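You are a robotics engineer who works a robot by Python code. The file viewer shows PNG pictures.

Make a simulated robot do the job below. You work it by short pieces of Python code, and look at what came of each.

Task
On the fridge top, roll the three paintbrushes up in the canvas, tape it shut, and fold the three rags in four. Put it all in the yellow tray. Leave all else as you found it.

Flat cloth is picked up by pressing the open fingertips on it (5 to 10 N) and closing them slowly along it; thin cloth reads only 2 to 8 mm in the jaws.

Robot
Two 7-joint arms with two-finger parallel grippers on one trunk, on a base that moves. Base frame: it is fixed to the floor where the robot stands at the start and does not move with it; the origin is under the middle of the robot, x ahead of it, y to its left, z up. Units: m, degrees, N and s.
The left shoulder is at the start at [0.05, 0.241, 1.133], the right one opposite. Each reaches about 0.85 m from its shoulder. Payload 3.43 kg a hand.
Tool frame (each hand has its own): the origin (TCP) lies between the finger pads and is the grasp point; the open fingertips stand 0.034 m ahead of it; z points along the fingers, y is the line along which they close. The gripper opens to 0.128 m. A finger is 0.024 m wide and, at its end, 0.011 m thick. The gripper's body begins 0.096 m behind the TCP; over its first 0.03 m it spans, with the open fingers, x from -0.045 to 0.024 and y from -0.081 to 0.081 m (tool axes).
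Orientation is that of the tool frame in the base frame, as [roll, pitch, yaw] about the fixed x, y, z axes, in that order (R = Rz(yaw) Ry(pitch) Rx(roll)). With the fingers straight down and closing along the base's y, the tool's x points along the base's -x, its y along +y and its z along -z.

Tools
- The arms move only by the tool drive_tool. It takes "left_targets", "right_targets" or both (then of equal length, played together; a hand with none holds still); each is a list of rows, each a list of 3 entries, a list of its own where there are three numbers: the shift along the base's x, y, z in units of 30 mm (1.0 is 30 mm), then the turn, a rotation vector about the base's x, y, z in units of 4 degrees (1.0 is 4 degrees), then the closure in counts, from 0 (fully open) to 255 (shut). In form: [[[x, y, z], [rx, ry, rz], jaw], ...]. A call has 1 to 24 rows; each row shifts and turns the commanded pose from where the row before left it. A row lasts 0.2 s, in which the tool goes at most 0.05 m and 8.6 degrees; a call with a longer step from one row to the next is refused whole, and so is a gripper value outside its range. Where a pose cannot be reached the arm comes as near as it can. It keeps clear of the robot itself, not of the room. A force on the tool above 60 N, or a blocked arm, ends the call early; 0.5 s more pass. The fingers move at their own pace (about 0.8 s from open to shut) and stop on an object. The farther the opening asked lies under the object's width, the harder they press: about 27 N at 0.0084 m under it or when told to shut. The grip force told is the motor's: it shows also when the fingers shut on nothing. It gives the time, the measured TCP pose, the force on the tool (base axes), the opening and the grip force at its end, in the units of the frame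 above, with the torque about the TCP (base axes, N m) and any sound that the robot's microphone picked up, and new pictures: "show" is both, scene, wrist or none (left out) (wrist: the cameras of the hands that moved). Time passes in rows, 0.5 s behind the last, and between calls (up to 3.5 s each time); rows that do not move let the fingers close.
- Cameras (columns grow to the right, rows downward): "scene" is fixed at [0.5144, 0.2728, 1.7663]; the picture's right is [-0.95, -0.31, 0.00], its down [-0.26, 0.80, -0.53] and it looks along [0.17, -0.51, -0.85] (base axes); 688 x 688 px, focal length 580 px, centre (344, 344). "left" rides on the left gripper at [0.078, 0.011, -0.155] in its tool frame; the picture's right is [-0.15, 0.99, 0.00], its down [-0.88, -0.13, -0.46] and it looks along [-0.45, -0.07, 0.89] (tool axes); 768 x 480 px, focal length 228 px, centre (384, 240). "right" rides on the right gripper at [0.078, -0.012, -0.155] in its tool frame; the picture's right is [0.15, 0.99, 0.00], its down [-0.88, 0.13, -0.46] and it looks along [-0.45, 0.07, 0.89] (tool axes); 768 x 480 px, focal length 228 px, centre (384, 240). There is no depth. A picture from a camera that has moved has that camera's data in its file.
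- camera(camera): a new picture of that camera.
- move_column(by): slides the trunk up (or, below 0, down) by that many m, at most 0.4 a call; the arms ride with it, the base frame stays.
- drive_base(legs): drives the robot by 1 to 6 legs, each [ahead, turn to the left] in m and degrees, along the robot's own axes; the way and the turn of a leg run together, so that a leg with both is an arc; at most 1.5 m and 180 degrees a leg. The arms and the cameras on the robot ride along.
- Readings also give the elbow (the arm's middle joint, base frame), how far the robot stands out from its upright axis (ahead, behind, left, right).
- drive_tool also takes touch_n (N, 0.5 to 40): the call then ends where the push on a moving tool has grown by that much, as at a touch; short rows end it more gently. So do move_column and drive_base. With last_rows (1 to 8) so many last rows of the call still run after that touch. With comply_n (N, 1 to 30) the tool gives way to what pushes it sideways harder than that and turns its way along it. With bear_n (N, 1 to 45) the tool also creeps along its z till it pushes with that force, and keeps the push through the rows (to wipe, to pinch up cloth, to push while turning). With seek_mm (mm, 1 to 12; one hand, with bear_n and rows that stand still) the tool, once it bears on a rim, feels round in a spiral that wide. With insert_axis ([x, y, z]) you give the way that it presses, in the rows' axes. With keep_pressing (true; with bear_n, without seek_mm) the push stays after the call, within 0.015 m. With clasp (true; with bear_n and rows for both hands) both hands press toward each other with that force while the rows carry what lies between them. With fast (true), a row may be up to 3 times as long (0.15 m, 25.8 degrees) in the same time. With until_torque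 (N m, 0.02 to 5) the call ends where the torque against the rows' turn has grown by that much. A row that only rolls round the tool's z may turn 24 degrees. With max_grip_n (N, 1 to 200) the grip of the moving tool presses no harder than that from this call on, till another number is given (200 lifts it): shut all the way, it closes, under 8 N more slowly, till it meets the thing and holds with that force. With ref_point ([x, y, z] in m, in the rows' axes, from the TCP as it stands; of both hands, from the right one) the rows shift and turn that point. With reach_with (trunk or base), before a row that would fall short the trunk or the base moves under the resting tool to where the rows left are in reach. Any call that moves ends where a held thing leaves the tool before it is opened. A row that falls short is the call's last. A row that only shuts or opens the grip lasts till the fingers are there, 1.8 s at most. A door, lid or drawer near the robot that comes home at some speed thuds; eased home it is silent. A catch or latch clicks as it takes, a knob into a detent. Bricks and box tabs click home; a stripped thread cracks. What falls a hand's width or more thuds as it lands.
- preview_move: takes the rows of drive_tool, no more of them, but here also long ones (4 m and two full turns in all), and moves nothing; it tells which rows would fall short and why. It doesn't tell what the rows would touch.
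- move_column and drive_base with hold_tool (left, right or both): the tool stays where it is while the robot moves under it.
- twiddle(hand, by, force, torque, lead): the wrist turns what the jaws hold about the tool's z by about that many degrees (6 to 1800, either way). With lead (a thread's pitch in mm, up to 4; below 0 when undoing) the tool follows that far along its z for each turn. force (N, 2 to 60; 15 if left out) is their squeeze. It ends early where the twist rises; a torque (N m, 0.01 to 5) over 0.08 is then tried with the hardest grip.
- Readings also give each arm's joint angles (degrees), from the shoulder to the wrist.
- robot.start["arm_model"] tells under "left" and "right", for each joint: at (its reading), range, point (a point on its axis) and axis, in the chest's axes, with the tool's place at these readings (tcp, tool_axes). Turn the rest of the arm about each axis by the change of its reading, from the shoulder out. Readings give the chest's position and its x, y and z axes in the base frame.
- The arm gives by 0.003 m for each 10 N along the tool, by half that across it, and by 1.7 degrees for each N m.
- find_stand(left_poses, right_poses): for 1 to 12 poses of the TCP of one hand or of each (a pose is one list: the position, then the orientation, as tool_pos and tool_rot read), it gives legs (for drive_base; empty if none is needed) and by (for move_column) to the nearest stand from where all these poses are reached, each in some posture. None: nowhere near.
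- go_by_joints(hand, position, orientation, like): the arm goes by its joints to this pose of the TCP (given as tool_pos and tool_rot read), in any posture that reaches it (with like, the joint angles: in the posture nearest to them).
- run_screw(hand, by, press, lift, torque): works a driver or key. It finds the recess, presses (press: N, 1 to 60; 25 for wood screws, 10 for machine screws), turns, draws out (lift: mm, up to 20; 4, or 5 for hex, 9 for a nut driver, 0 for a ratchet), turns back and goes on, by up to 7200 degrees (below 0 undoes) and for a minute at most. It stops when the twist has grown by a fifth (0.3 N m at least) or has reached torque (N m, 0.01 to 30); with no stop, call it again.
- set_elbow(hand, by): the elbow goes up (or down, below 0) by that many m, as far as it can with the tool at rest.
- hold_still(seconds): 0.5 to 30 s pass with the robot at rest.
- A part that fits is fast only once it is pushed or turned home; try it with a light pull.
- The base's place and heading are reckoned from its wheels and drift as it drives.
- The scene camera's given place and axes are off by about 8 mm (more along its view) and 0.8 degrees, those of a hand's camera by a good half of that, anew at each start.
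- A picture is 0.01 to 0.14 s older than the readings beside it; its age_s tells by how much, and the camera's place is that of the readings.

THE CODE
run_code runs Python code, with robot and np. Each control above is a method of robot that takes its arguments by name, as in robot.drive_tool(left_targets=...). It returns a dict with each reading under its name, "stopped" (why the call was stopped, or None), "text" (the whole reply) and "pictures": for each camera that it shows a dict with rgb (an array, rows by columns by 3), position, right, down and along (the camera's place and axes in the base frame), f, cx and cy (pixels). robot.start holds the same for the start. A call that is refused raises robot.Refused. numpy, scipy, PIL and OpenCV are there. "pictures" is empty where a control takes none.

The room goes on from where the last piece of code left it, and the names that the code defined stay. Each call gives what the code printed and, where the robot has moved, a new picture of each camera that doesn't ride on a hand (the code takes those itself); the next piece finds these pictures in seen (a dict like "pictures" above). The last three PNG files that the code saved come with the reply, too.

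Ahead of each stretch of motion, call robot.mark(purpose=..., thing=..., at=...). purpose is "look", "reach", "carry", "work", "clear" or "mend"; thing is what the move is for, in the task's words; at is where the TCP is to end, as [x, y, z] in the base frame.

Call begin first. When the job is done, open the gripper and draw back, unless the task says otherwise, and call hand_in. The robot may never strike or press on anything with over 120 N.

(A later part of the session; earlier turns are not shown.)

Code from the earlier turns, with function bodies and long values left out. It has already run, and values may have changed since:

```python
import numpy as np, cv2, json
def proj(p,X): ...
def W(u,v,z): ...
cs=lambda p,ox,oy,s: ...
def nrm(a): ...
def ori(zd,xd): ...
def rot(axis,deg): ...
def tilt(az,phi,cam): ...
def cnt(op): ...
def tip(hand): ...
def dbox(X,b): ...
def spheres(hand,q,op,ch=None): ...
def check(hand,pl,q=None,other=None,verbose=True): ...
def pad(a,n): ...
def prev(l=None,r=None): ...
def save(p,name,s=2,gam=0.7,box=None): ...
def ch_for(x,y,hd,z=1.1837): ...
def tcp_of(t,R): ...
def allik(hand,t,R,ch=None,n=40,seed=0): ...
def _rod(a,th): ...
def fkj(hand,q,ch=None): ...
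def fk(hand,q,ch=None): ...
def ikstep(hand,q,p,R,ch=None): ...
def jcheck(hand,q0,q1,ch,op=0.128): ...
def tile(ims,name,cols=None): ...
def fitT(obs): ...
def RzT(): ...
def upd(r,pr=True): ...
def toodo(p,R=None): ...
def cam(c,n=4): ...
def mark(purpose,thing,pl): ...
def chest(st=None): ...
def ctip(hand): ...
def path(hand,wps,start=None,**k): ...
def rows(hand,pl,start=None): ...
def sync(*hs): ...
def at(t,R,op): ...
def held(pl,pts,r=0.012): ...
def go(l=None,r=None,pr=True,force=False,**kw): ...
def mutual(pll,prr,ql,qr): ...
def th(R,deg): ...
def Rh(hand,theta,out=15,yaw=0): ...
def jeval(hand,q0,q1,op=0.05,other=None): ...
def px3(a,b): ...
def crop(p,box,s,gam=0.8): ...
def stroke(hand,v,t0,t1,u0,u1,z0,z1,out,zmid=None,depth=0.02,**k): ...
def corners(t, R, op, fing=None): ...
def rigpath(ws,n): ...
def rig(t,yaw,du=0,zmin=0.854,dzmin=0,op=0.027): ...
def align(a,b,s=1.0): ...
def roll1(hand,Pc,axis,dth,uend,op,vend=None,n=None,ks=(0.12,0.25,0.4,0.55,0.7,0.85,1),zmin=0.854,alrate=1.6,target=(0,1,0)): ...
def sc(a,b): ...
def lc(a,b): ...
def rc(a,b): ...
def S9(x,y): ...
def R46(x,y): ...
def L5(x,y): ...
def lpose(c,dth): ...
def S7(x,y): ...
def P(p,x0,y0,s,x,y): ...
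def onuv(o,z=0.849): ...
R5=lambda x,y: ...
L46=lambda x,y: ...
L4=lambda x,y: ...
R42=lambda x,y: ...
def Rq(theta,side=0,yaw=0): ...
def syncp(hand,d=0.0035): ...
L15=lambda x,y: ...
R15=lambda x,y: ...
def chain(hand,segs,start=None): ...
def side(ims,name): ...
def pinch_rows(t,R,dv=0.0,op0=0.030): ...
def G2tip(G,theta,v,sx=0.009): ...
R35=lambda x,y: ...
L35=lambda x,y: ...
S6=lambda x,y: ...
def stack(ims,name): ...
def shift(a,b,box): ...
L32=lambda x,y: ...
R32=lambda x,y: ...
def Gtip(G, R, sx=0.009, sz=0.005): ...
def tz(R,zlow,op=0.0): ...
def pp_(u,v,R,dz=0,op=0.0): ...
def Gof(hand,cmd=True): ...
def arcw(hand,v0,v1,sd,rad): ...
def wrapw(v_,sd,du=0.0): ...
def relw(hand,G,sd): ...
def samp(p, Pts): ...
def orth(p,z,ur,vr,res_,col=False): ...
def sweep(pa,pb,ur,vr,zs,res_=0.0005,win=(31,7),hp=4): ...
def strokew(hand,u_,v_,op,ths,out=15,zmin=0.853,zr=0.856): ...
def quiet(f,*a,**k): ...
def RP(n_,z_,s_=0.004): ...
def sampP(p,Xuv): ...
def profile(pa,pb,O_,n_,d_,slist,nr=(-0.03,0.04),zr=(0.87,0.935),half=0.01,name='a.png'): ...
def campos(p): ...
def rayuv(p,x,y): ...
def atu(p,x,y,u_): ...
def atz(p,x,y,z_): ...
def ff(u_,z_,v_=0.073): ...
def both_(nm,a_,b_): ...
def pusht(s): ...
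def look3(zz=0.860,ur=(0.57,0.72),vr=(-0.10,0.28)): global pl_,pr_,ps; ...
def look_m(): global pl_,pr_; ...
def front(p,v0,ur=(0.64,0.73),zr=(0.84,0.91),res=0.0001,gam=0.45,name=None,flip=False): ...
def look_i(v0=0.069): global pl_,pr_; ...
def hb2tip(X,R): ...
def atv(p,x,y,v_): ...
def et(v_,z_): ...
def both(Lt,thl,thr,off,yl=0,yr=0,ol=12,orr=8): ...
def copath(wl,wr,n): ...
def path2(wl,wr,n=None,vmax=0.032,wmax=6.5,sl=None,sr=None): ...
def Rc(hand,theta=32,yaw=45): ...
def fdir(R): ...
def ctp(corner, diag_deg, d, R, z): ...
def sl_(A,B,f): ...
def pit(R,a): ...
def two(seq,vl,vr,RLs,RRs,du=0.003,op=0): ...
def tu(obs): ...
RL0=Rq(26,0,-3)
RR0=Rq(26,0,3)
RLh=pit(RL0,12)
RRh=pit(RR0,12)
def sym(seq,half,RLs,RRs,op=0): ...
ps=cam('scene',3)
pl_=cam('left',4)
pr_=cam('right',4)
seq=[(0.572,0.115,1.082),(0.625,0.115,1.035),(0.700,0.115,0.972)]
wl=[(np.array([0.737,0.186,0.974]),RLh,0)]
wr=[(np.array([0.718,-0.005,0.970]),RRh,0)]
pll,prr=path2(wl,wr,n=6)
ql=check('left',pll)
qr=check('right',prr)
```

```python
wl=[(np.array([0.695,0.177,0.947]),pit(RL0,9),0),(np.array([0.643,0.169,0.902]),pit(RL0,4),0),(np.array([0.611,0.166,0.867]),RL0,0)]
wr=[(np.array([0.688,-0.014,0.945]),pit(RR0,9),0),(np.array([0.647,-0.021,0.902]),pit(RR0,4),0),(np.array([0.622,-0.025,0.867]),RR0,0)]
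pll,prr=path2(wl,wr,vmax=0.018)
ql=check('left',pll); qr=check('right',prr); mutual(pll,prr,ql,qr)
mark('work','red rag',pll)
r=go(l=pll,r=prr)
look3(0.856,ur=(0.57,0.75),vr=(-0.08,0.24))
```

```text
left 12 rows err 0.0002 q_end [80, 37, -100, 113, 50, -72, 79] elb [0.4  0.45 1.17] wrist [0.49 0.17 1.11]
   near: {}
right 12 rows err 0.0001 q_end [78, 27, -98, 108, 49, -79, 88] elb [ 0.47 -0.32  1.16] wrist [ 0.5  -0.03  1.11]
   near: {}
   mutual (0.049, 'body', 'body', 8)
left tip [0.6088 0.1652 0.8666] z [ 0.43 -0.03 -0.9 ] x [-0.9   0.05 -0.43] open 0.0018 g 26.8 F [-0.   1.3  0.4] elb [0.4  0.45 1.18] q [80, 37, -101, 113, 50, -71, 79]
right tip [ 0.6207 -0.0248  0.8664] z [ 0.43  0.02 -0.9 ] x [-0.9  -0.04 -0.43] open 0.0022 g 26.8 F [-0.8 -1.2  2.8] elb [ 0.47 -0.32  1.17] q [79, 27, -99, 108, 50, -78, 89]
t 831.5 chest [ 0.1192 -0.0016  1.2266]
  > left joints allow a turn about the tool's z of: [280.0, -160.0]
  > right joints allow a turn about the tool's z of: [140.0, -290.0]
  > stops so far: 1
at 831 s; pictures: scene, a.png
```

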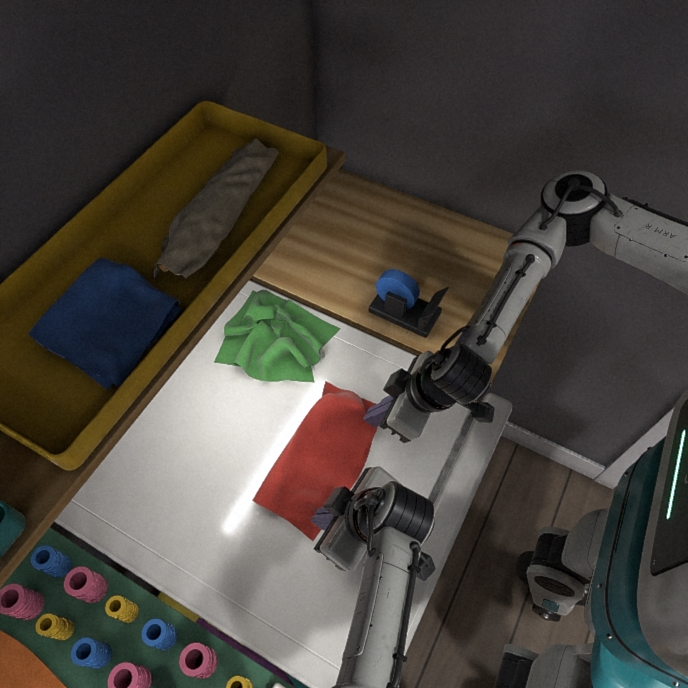

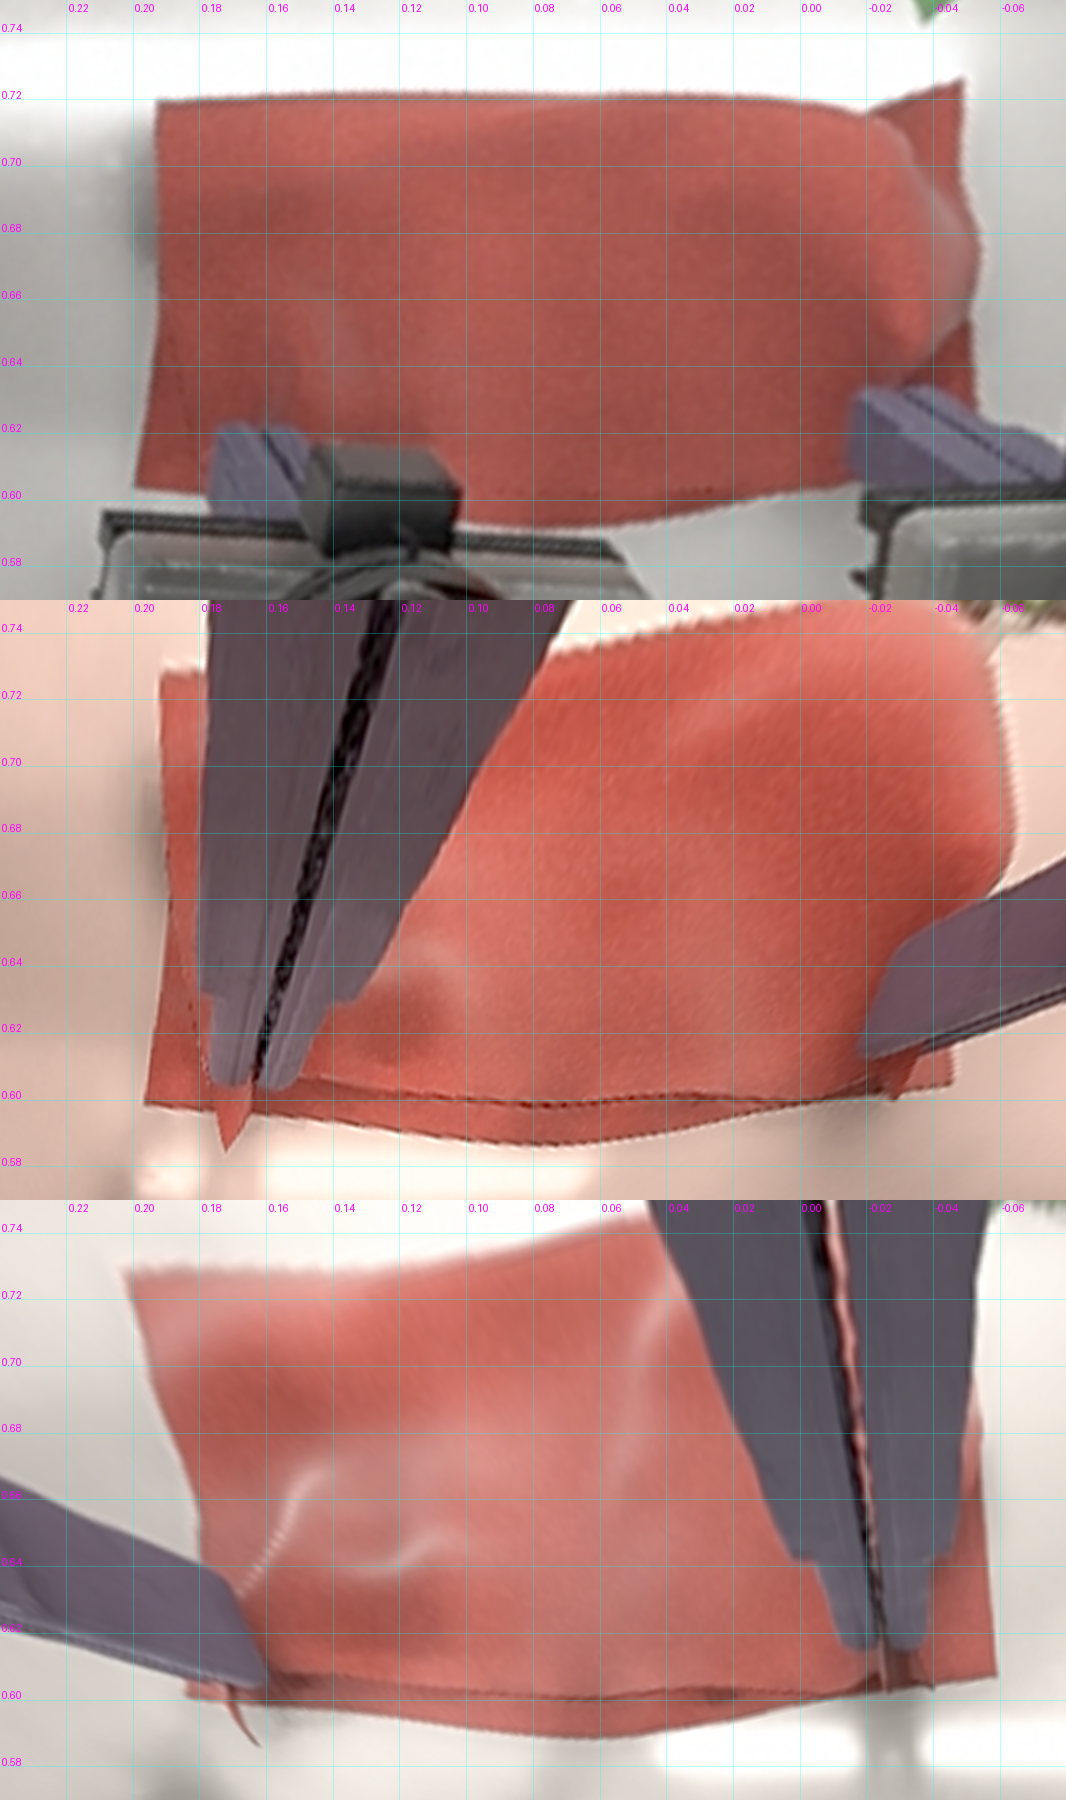

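```python
a=np.array([0.610,0.166,0.8625]); b=np.array([0.619,-0.025,0.8625])
dv=[0,0,0.002,0.006,0.014,0.024,0.034,0.043,0.050]; ops=[0,0.013,0.013,0.013,0.013,0.013,0.013,0.013,0.013]; dz=[0.001,0,0,0,0,0,0,0,0.002]
pll=[at(a+[0,d,z_],RL0,o_) for d,o_,z_ in zip(dv,ops,dz)]; prr=[at(b+[0,-d,z_],RR0,o_) for d,o_,z_ in zip(dv,ops,dz)]
RM=Rq(40,0,2)
l2,r2=path2([(a+[0,0.052,0.028],RL0,0.02),(np.array([0.63,0.15,0.912]),sl_(RL0,RM,0.6),0.036),(np.array([0.648,0.075,0.897]),RM,0.044)],
            [(b+[-0.002,-0.066,0.02],RR0,0.013),(np.array([0.612,-0.12,0.925]),RR0,0.013),(np.array([0.61,-0.135,0.96]),Rq(26,0,10),0.013)],
            sl=(a+[0,0.05,0.002],RL0,0.013),sr=(b+[0,-0.05,0.002],RR0,0.013),vmax=0.028)
ql=check('left',pll+l2); qr=check('right',prr+r2); mutual(pll+l2,prr+r2,ql,qr)
mark('work','red rag',pll)
r=go(l=pll+l2,r=prr+r2)
look3(0.855,ur=(0.57,0.75),vr=(-0.08,0.24))
```

```text
left 18 rows err 0.0002 q_end [79, 19, -101, 107, 35, -81, 97] elb [0.44 0.36 1.17] wrist [0.47 0.07 1.1 ]
   near: {}
right 18 rows err 0.0002 q_end [90, 53, -95, 125, 63, -76, 69] elb [ 0.4  -0.44  1.23] wrist [ 0.49 -0.16  1.2 ]
   near: {}
   mutual (0.05, 'body', 'body', 0)
left tip [0.6465 0.0747 0.8968] z [ 0.64  0.02 -0.77] x [-0.77 -0.03 -0.64] open 0.0428 g 0.1 F [-0.7  2.   0.6] elb [0.44 0.36 1.17] q [80, 19, -102, 107, 36, -81, 97]
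right tip [ 0.6088 -0.1344  0.9598] z [ 0.43  0.08 -0.9 ] x [-0.89 -0.16 -0.44] open 0.0132 g 0.1 F [-2.4 -1.8  2.4] elb [ 0.4  -0.44  1.23] q [92, 53, -96, 125, 64, -75, 69]
t 835.5 chest [ 0.1192 -0.0015  1.2236]
  > left joints allow a turn about the tool's z of: [310.0, -140.0]
  > right joints allow a turn about the tool's z of: [110.0, -250.0]
  > stops so far: 1
at 835 s; pictures: scene, a.png
```

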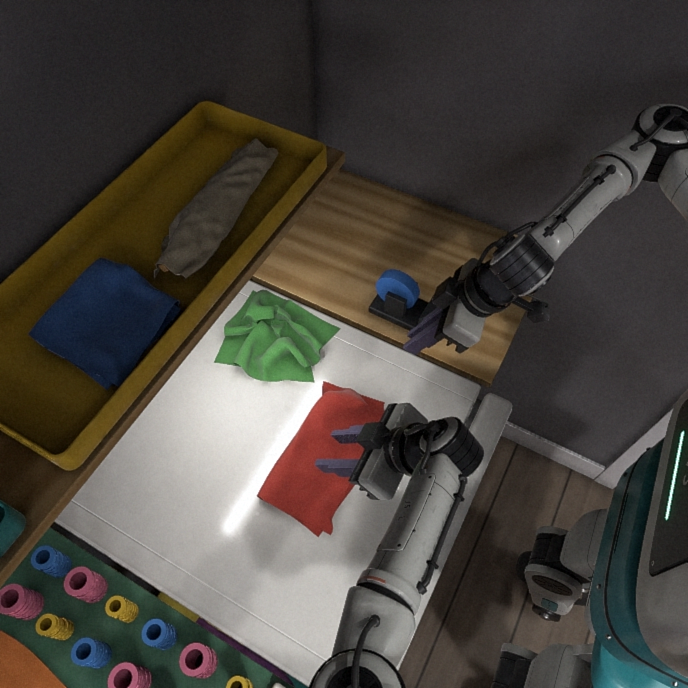

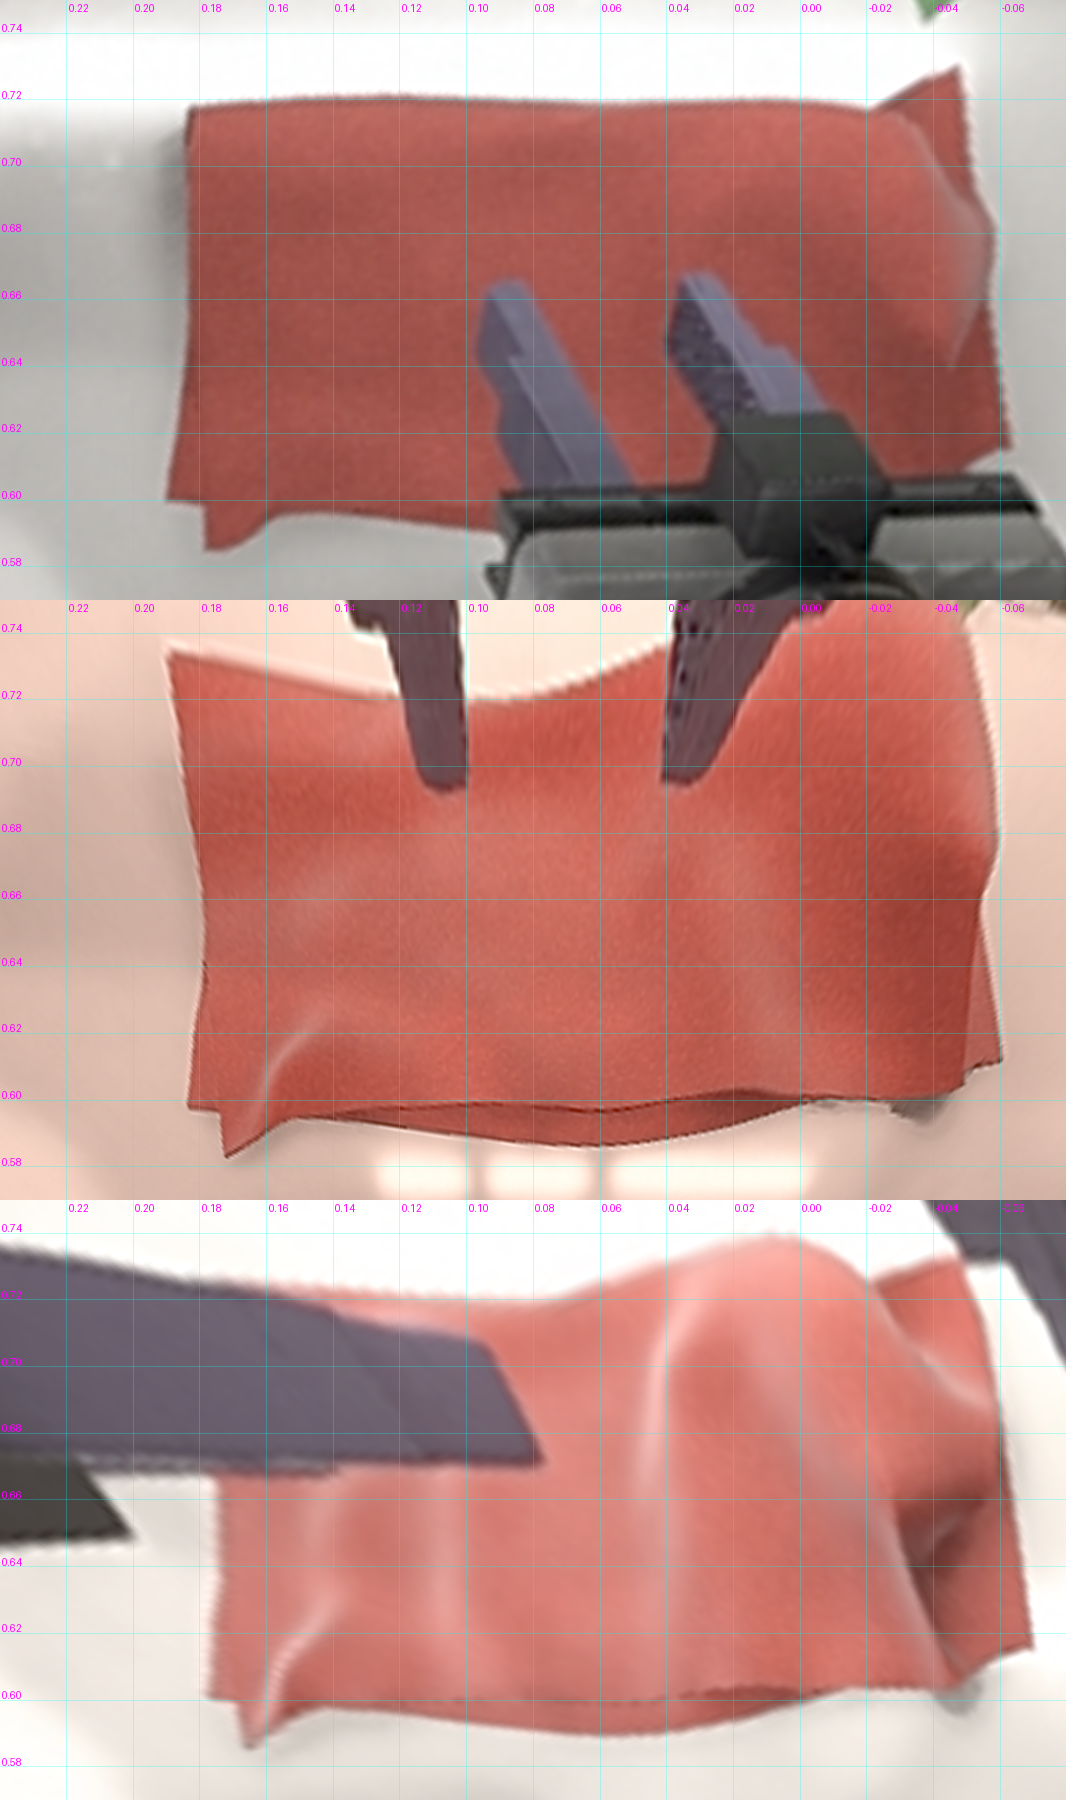

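```python
c1=proj(pl_,W(0.655,-0.025,0.86)); c2=proj(pr_,W(0.655,-0.02,0.86)); c3=proj(ps,W(0.665,-0.02,0.86))
bx=lambda c,w,h_: tuple(int(x) for x in (c[0]-w,c[1]-h_,c[0]+w,c[1]+h_))
side([crop(pl_,bx(c1,70,70),6,0.7),crop(pr_,bx(c2,80,70),6,0.7)],'a.png')
save(ps,'b.png',10,box=bx(c3,50,45))
```

```text
at 835 s; pictures: a.png, b.png
```

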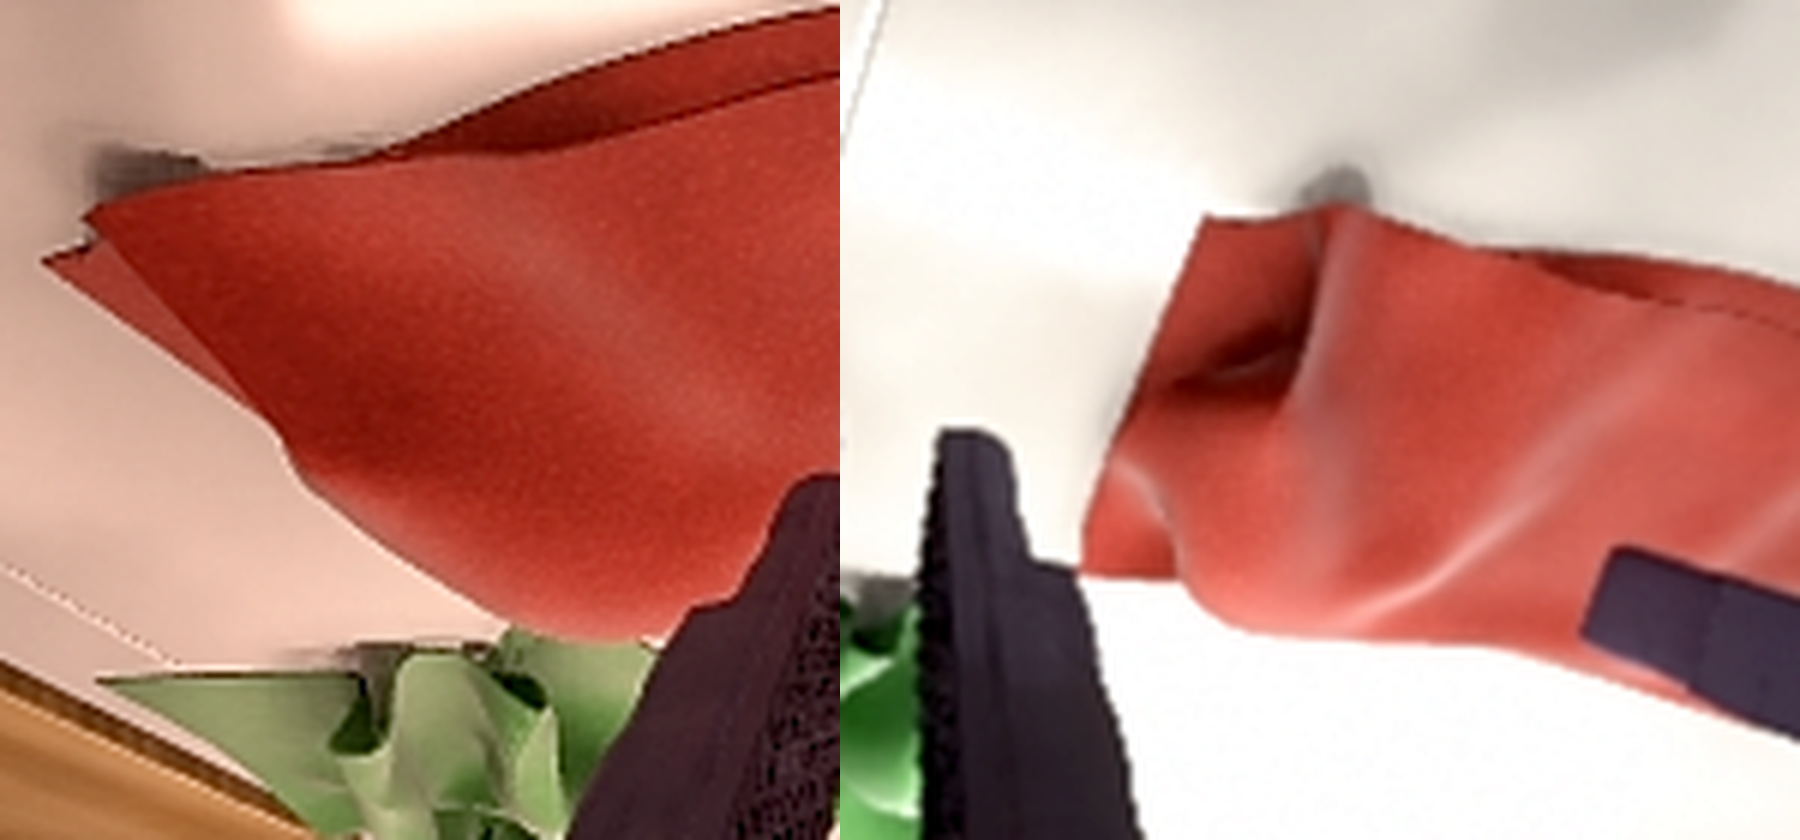

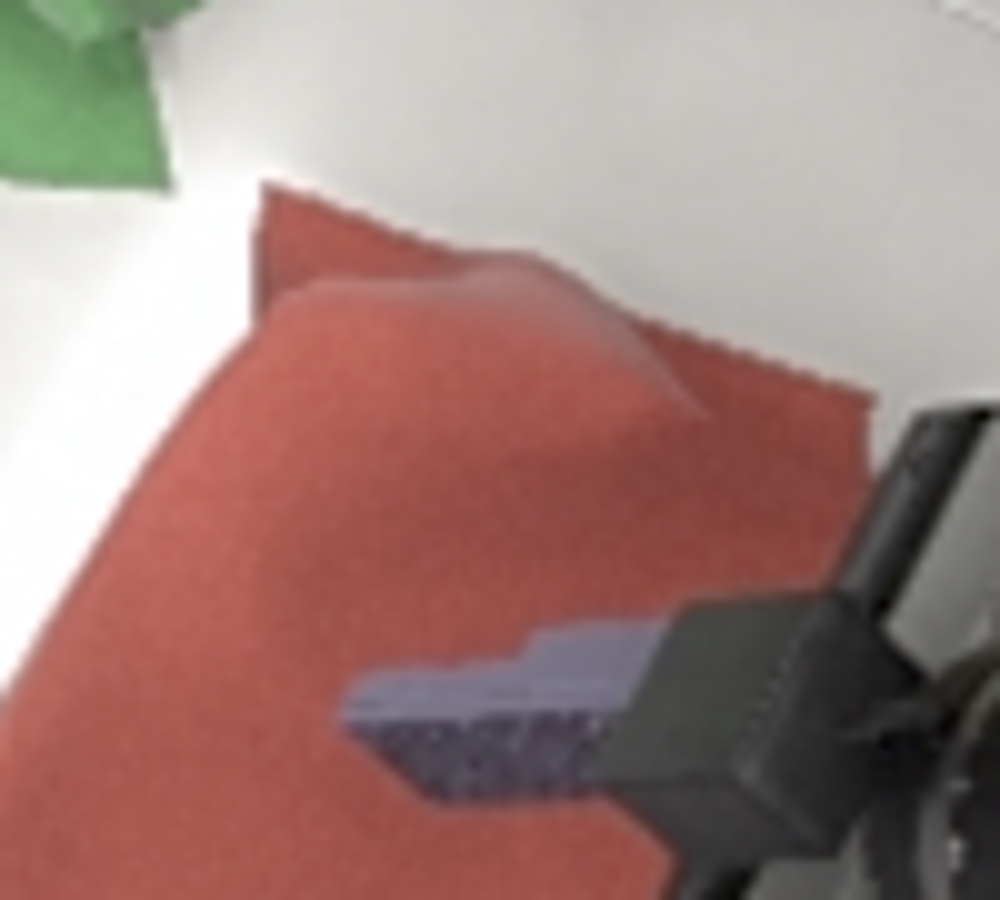

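```python
RM=Rq(40,0,4)
tm=np.array([0.656,0.054,tz(RM,0.8550,0.042)]); print(tm)
pll=path('left',[(tm,RM,0.042)],n=4)
mark('reach','red rag',pll)
check('left',pll)
r=go(l=pll,pr=False)
r=go(l=pinch_rows(tm,RM,0,0.042),bear_n=7)
syncp('left',0.003)
ps=cam('scene',3); pl_=cam('left',3); pr_=cam('right',3)
side([crop(pl_,(230,100,540,300),3,0.7),crop(pr_,(400,110,710,310),3,0.7)],'a.png')
```

```text
[0.656      0.054      0.86271345]
left 4 rows err 0.0001 q_end [76, 13, -103, 99, 33, -80, 99] elb [0.45 0.33 1.15] wrist [0.48 0.04 1.07]
   near: {}
left tip [0.6609 0.0542 0.8583] z [ 0.64  0.04 -0.76] x [-0.76 -0.06 -0.64] open 0.0033 g 26.8 F [-2.   2.3  7.4] elb [0.45 0.33 1.14] q [75, 13, -103, 98, 32, -79, 99]
right tip [ 0.6085 -0.1345  0.9599] z [ 0.43  0.08 -0.9 ] x [-0.89 -0.15 -0.44] open 0.0132 g 0.0 F [-2.3 -1.8  2.9] elb [ 0.4  -0.44  1.23] q [92, 53, -96, 125, 64, -75, 69]
t 840.5 chest [ 0.1185 -0.0013  1.2236]
  > left joints allow a turn about the tool's z of: [300.0, -130.0]
  > stops so far: 1
at 841 s; pictures: scene, a.png
```

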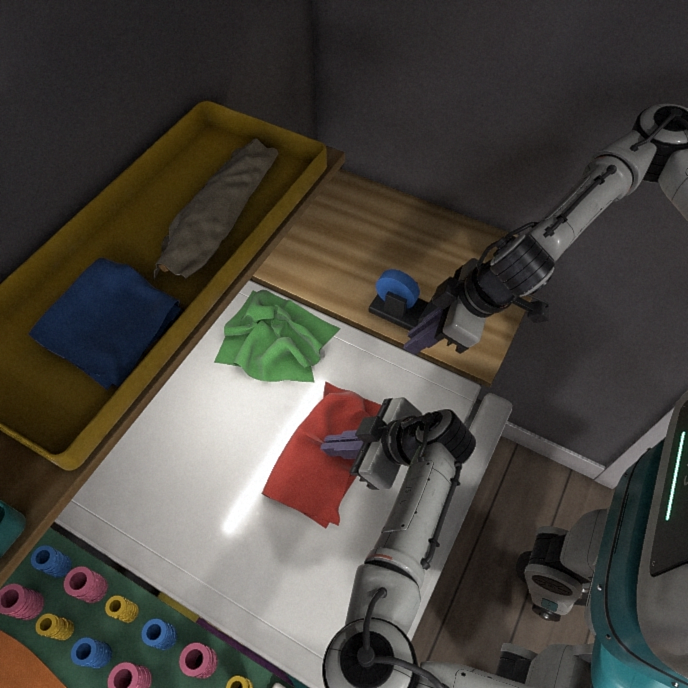

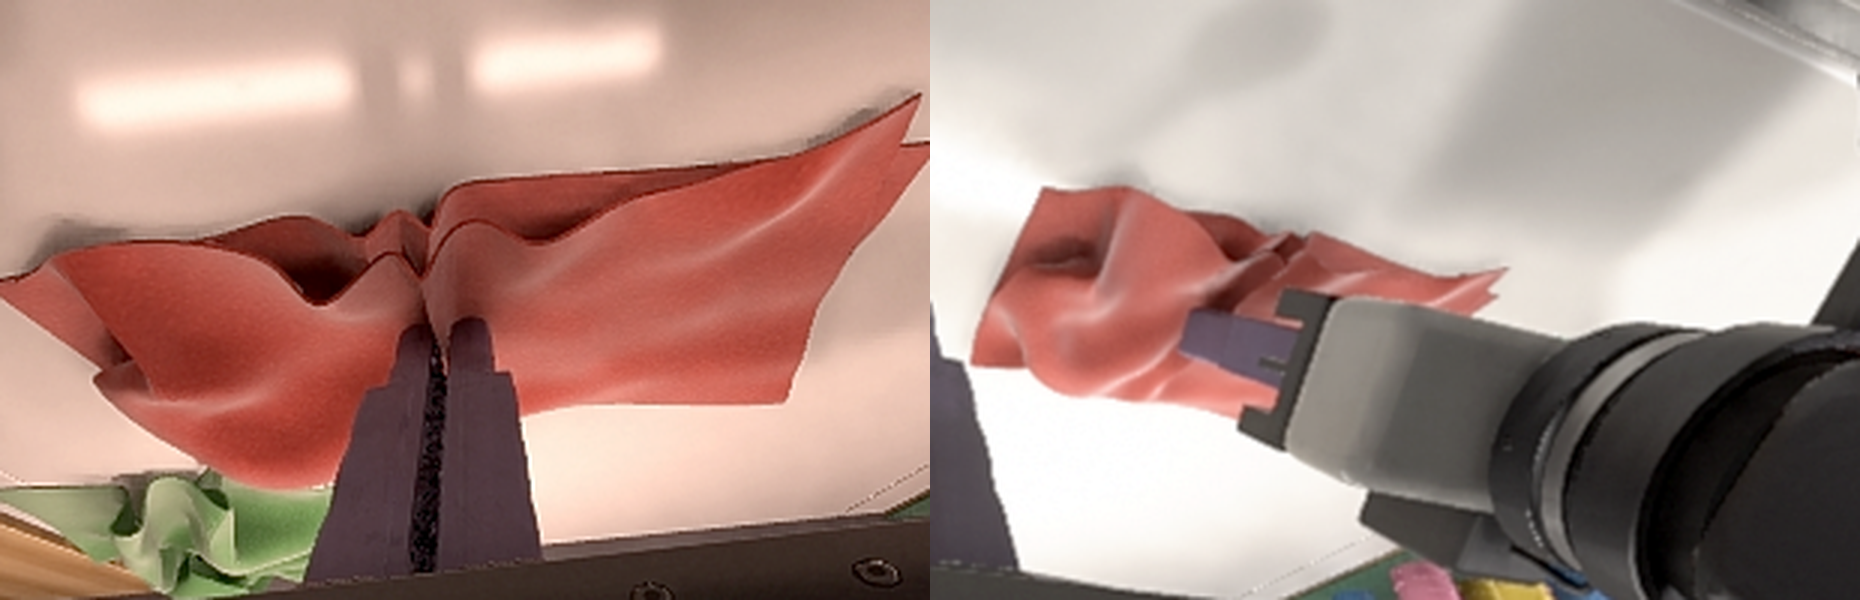

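```python
pll=path('left',[(np.array([0.659,0.054,0.88]),RM,0),(np.array([0.657,0.054,1.0]),RM,0)],n=10)
check('left',pll)
mark('work','red rag',pll)
r=go(l=pll)
ps=cam('scene',3); pl_=cam('left',5); pr_=cam('right',5)
side([crop(pl_,(310,50,440,230),6,0.7),crop(pr_,(450,165,630,345),6,0.7)],'a.png')
save(ps,'b.png',5,box=(250,340,450,540))
```

```text
left 10 rows err 0.0001 q_end [90, 15, -93, 106, 49, -89, 93] elb [0.45 0.34 1.22] wrist [0.48 0.04 1.21]
   near: {}
left tip [0.6547 0.0542 0.9988] z [ 0.63  0.04 -0.77] x [-0.77 -0.05 -0.64] open 0.0033 g 27.1 F [-0.7  0.5 -1.4] elb [0.45 0.34 1.21] q [89, 15, -91, 106, 49, -90, 92]
right tip [ 0.6092 -0.1345  0.9598] z [ 0.43  0.08 -0.9 ] x [-0.89 -0.15 -0.44] open 0.0132 g 0.0 F [-1.9 -1.4  1.9] elb [ 0.4  -0.44  1.23] q [92, 53, -96, 125, 64, -75, 69]
t 843.2 chest [ 0.1193 -0.0015  1.2219]
  > left joints allow a turn about the tool's z of: [290.0, -140.0]
  > stops so far: 1
at 843 s; pictures: scene, a.png, b.png
```

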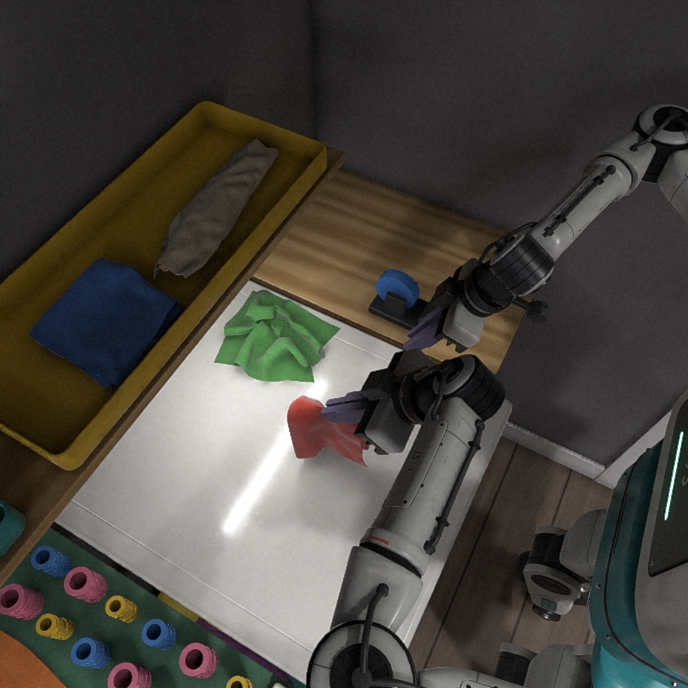

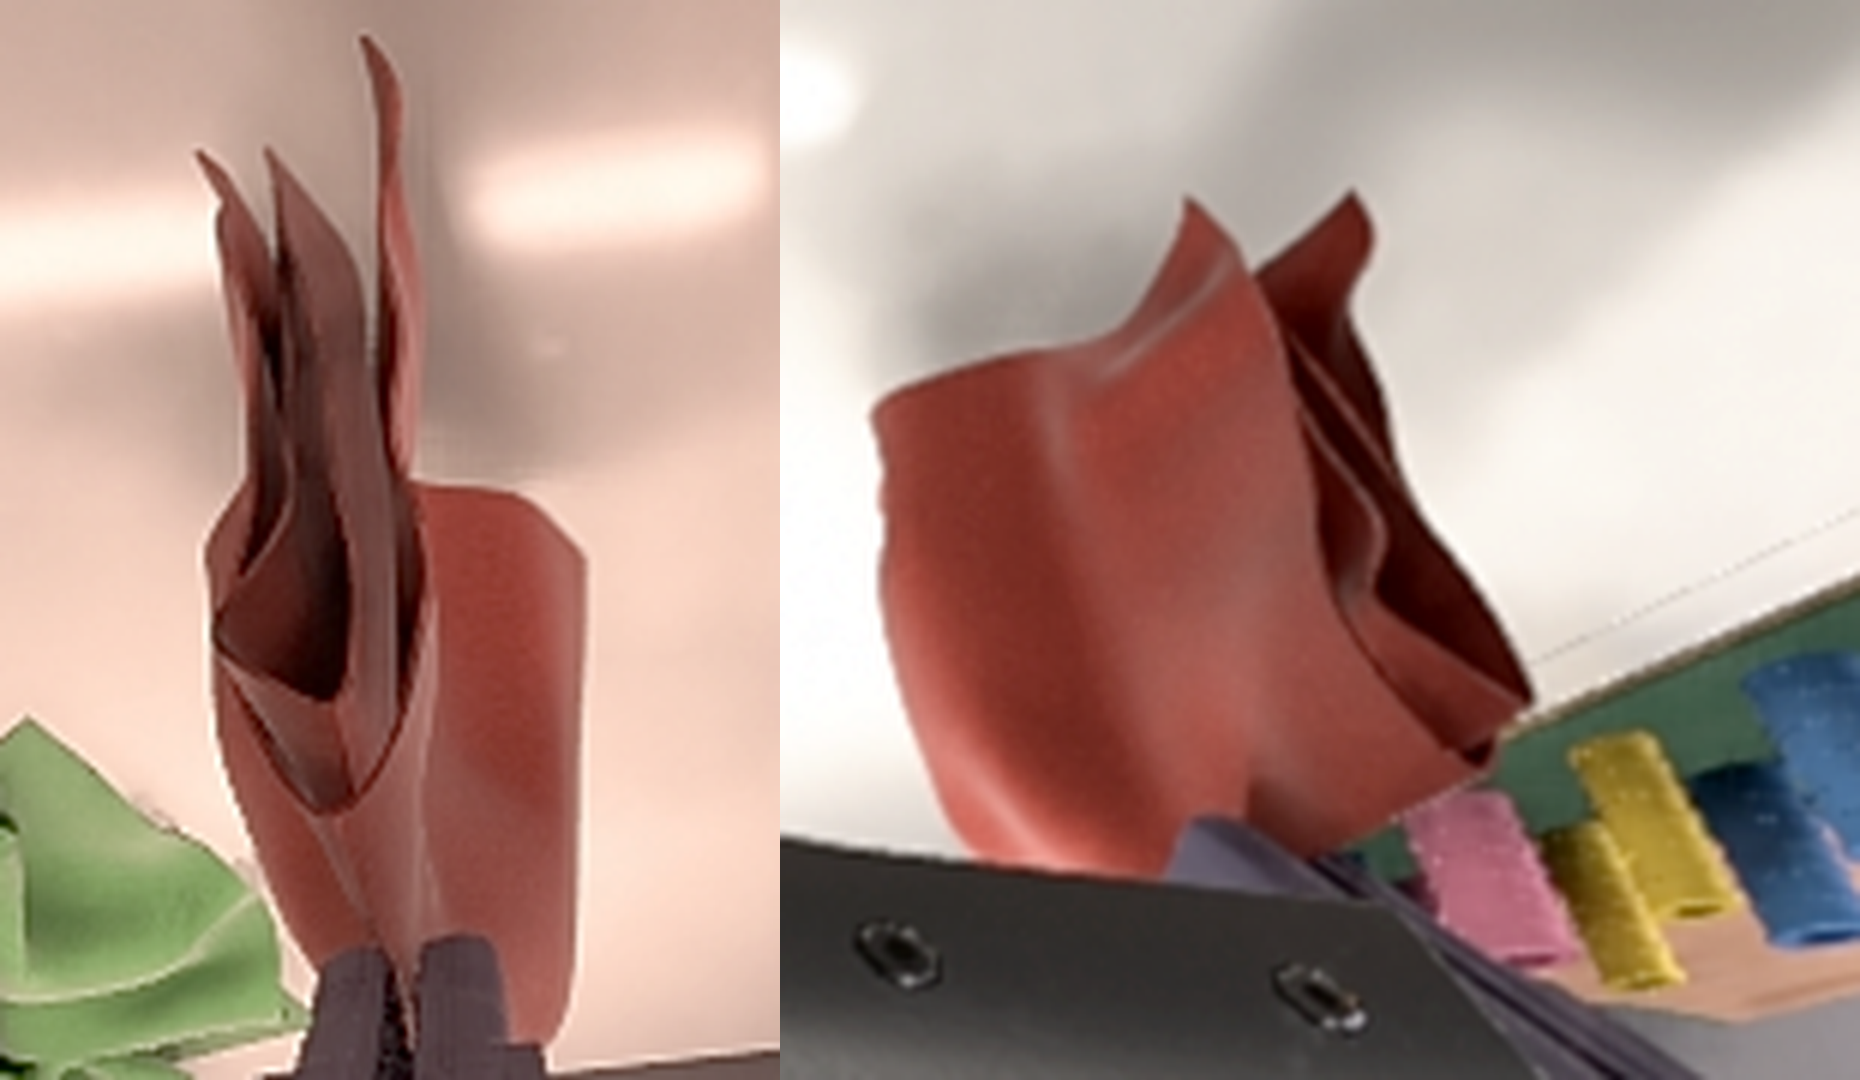

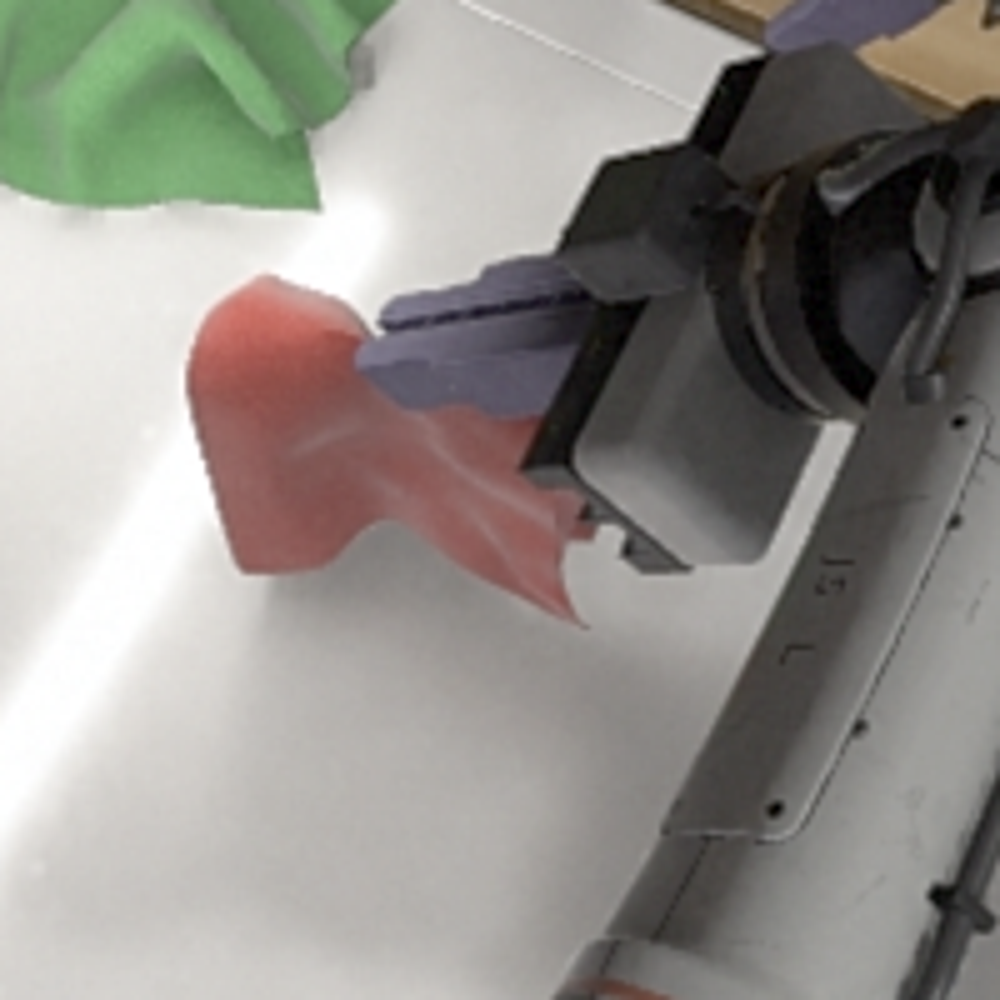

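```python
RM2=Rq(40,-15,2)
pll=path('left',[(np.array([0.656,0.082,0.982]),RM,0),(np.array([0.651,0.15,0.945]),sl_(RM,RM2,0.5),0),(np.array([0.645,0.225,0.877]),RM2,0)],n=14)
check('left',pll)
mark('work','red rag',pll)
r=go(l=pll)
look3(0.857,ur=(0.55,0.74),vr=(0.04,0.28))
save(pl_,'b.png',4,box=(150,80,480,320))
```

```text
left 14 rows err 0.0001 q_end [73, 58, -98, 117, 35, -45, 75] elb [0.31 0.53 1.16] wrist [0.48 0.29 1.08]
   near: {}
left tip [0.6422 0.2252 0.8748] z [ 0.62 -0.24 -0.74] x [-0.77 -0.02 -0.64] open 0.0032 g 27.3 F [-1.   1.5  0.4] elb [0.31 0.53 1.17] q [73, 58, -99, 117, 35, -44, 75]
right tip [ 0.6091 -0.1345  0.9596] z [ 0.43  0.08 -0.9 ] x [-0.89 -0.15 -0.44] open 0.0132 g 0.1 F [-1.2 -2.7  1. ] elb [ 0.4  -0.44  1.23] q [92, 53, -96, 125, 64, -75, 69]
t 846.6 chest [ 0.1192 -0.0015  1.2231]
  > left joints allow a turn about the tool's z of: [290.0, -170.0]
  > stops so far: 1
at 847 s; pictures: scene, a.png, b.png
```

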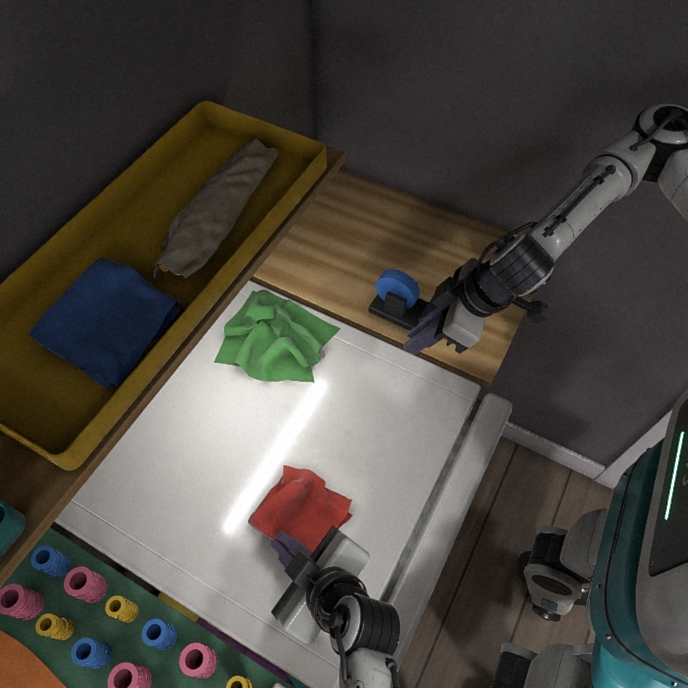

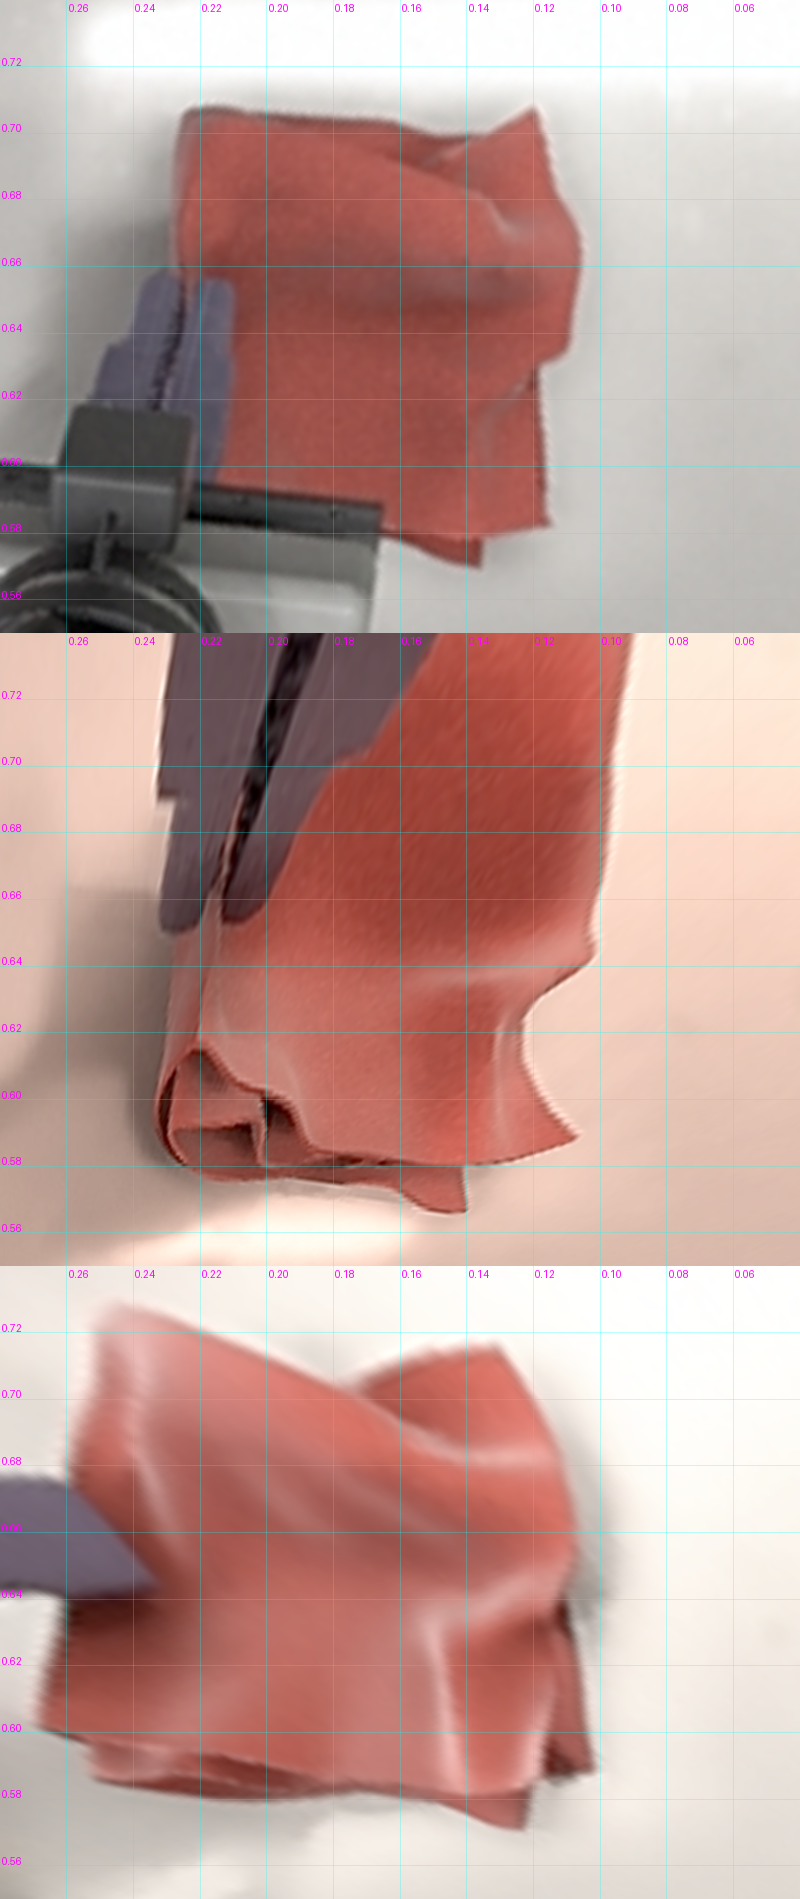

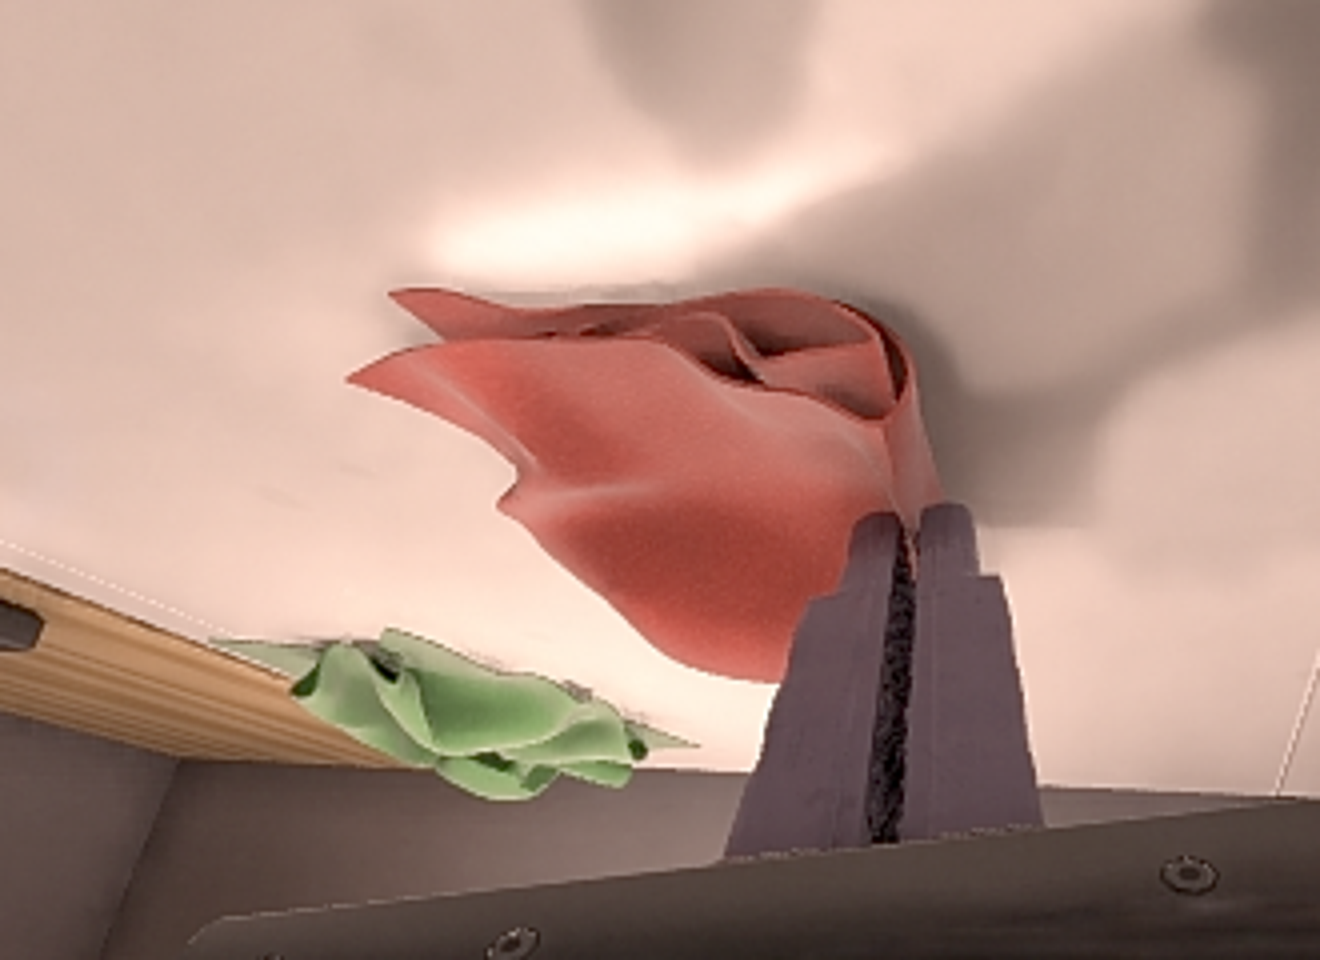

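```python
c2=proj(pr_,W(0.645,0.15,0.865)); print(c2)
save(pr_,'a.png',10,box=bx(c2,75,60))
c3=proj(ps,W(0.645,0.16,0.865)); save(ps,'b.png',9,box=bx(c3,62,55)); print(bx(c2,75,60),bx(c3,62,55))
```

```text
[556.03184016 233.02606963]
(481, 173, 631, 293) (241, 448, 365, 558)
at 847 s; pictures: a.png, b.png
```

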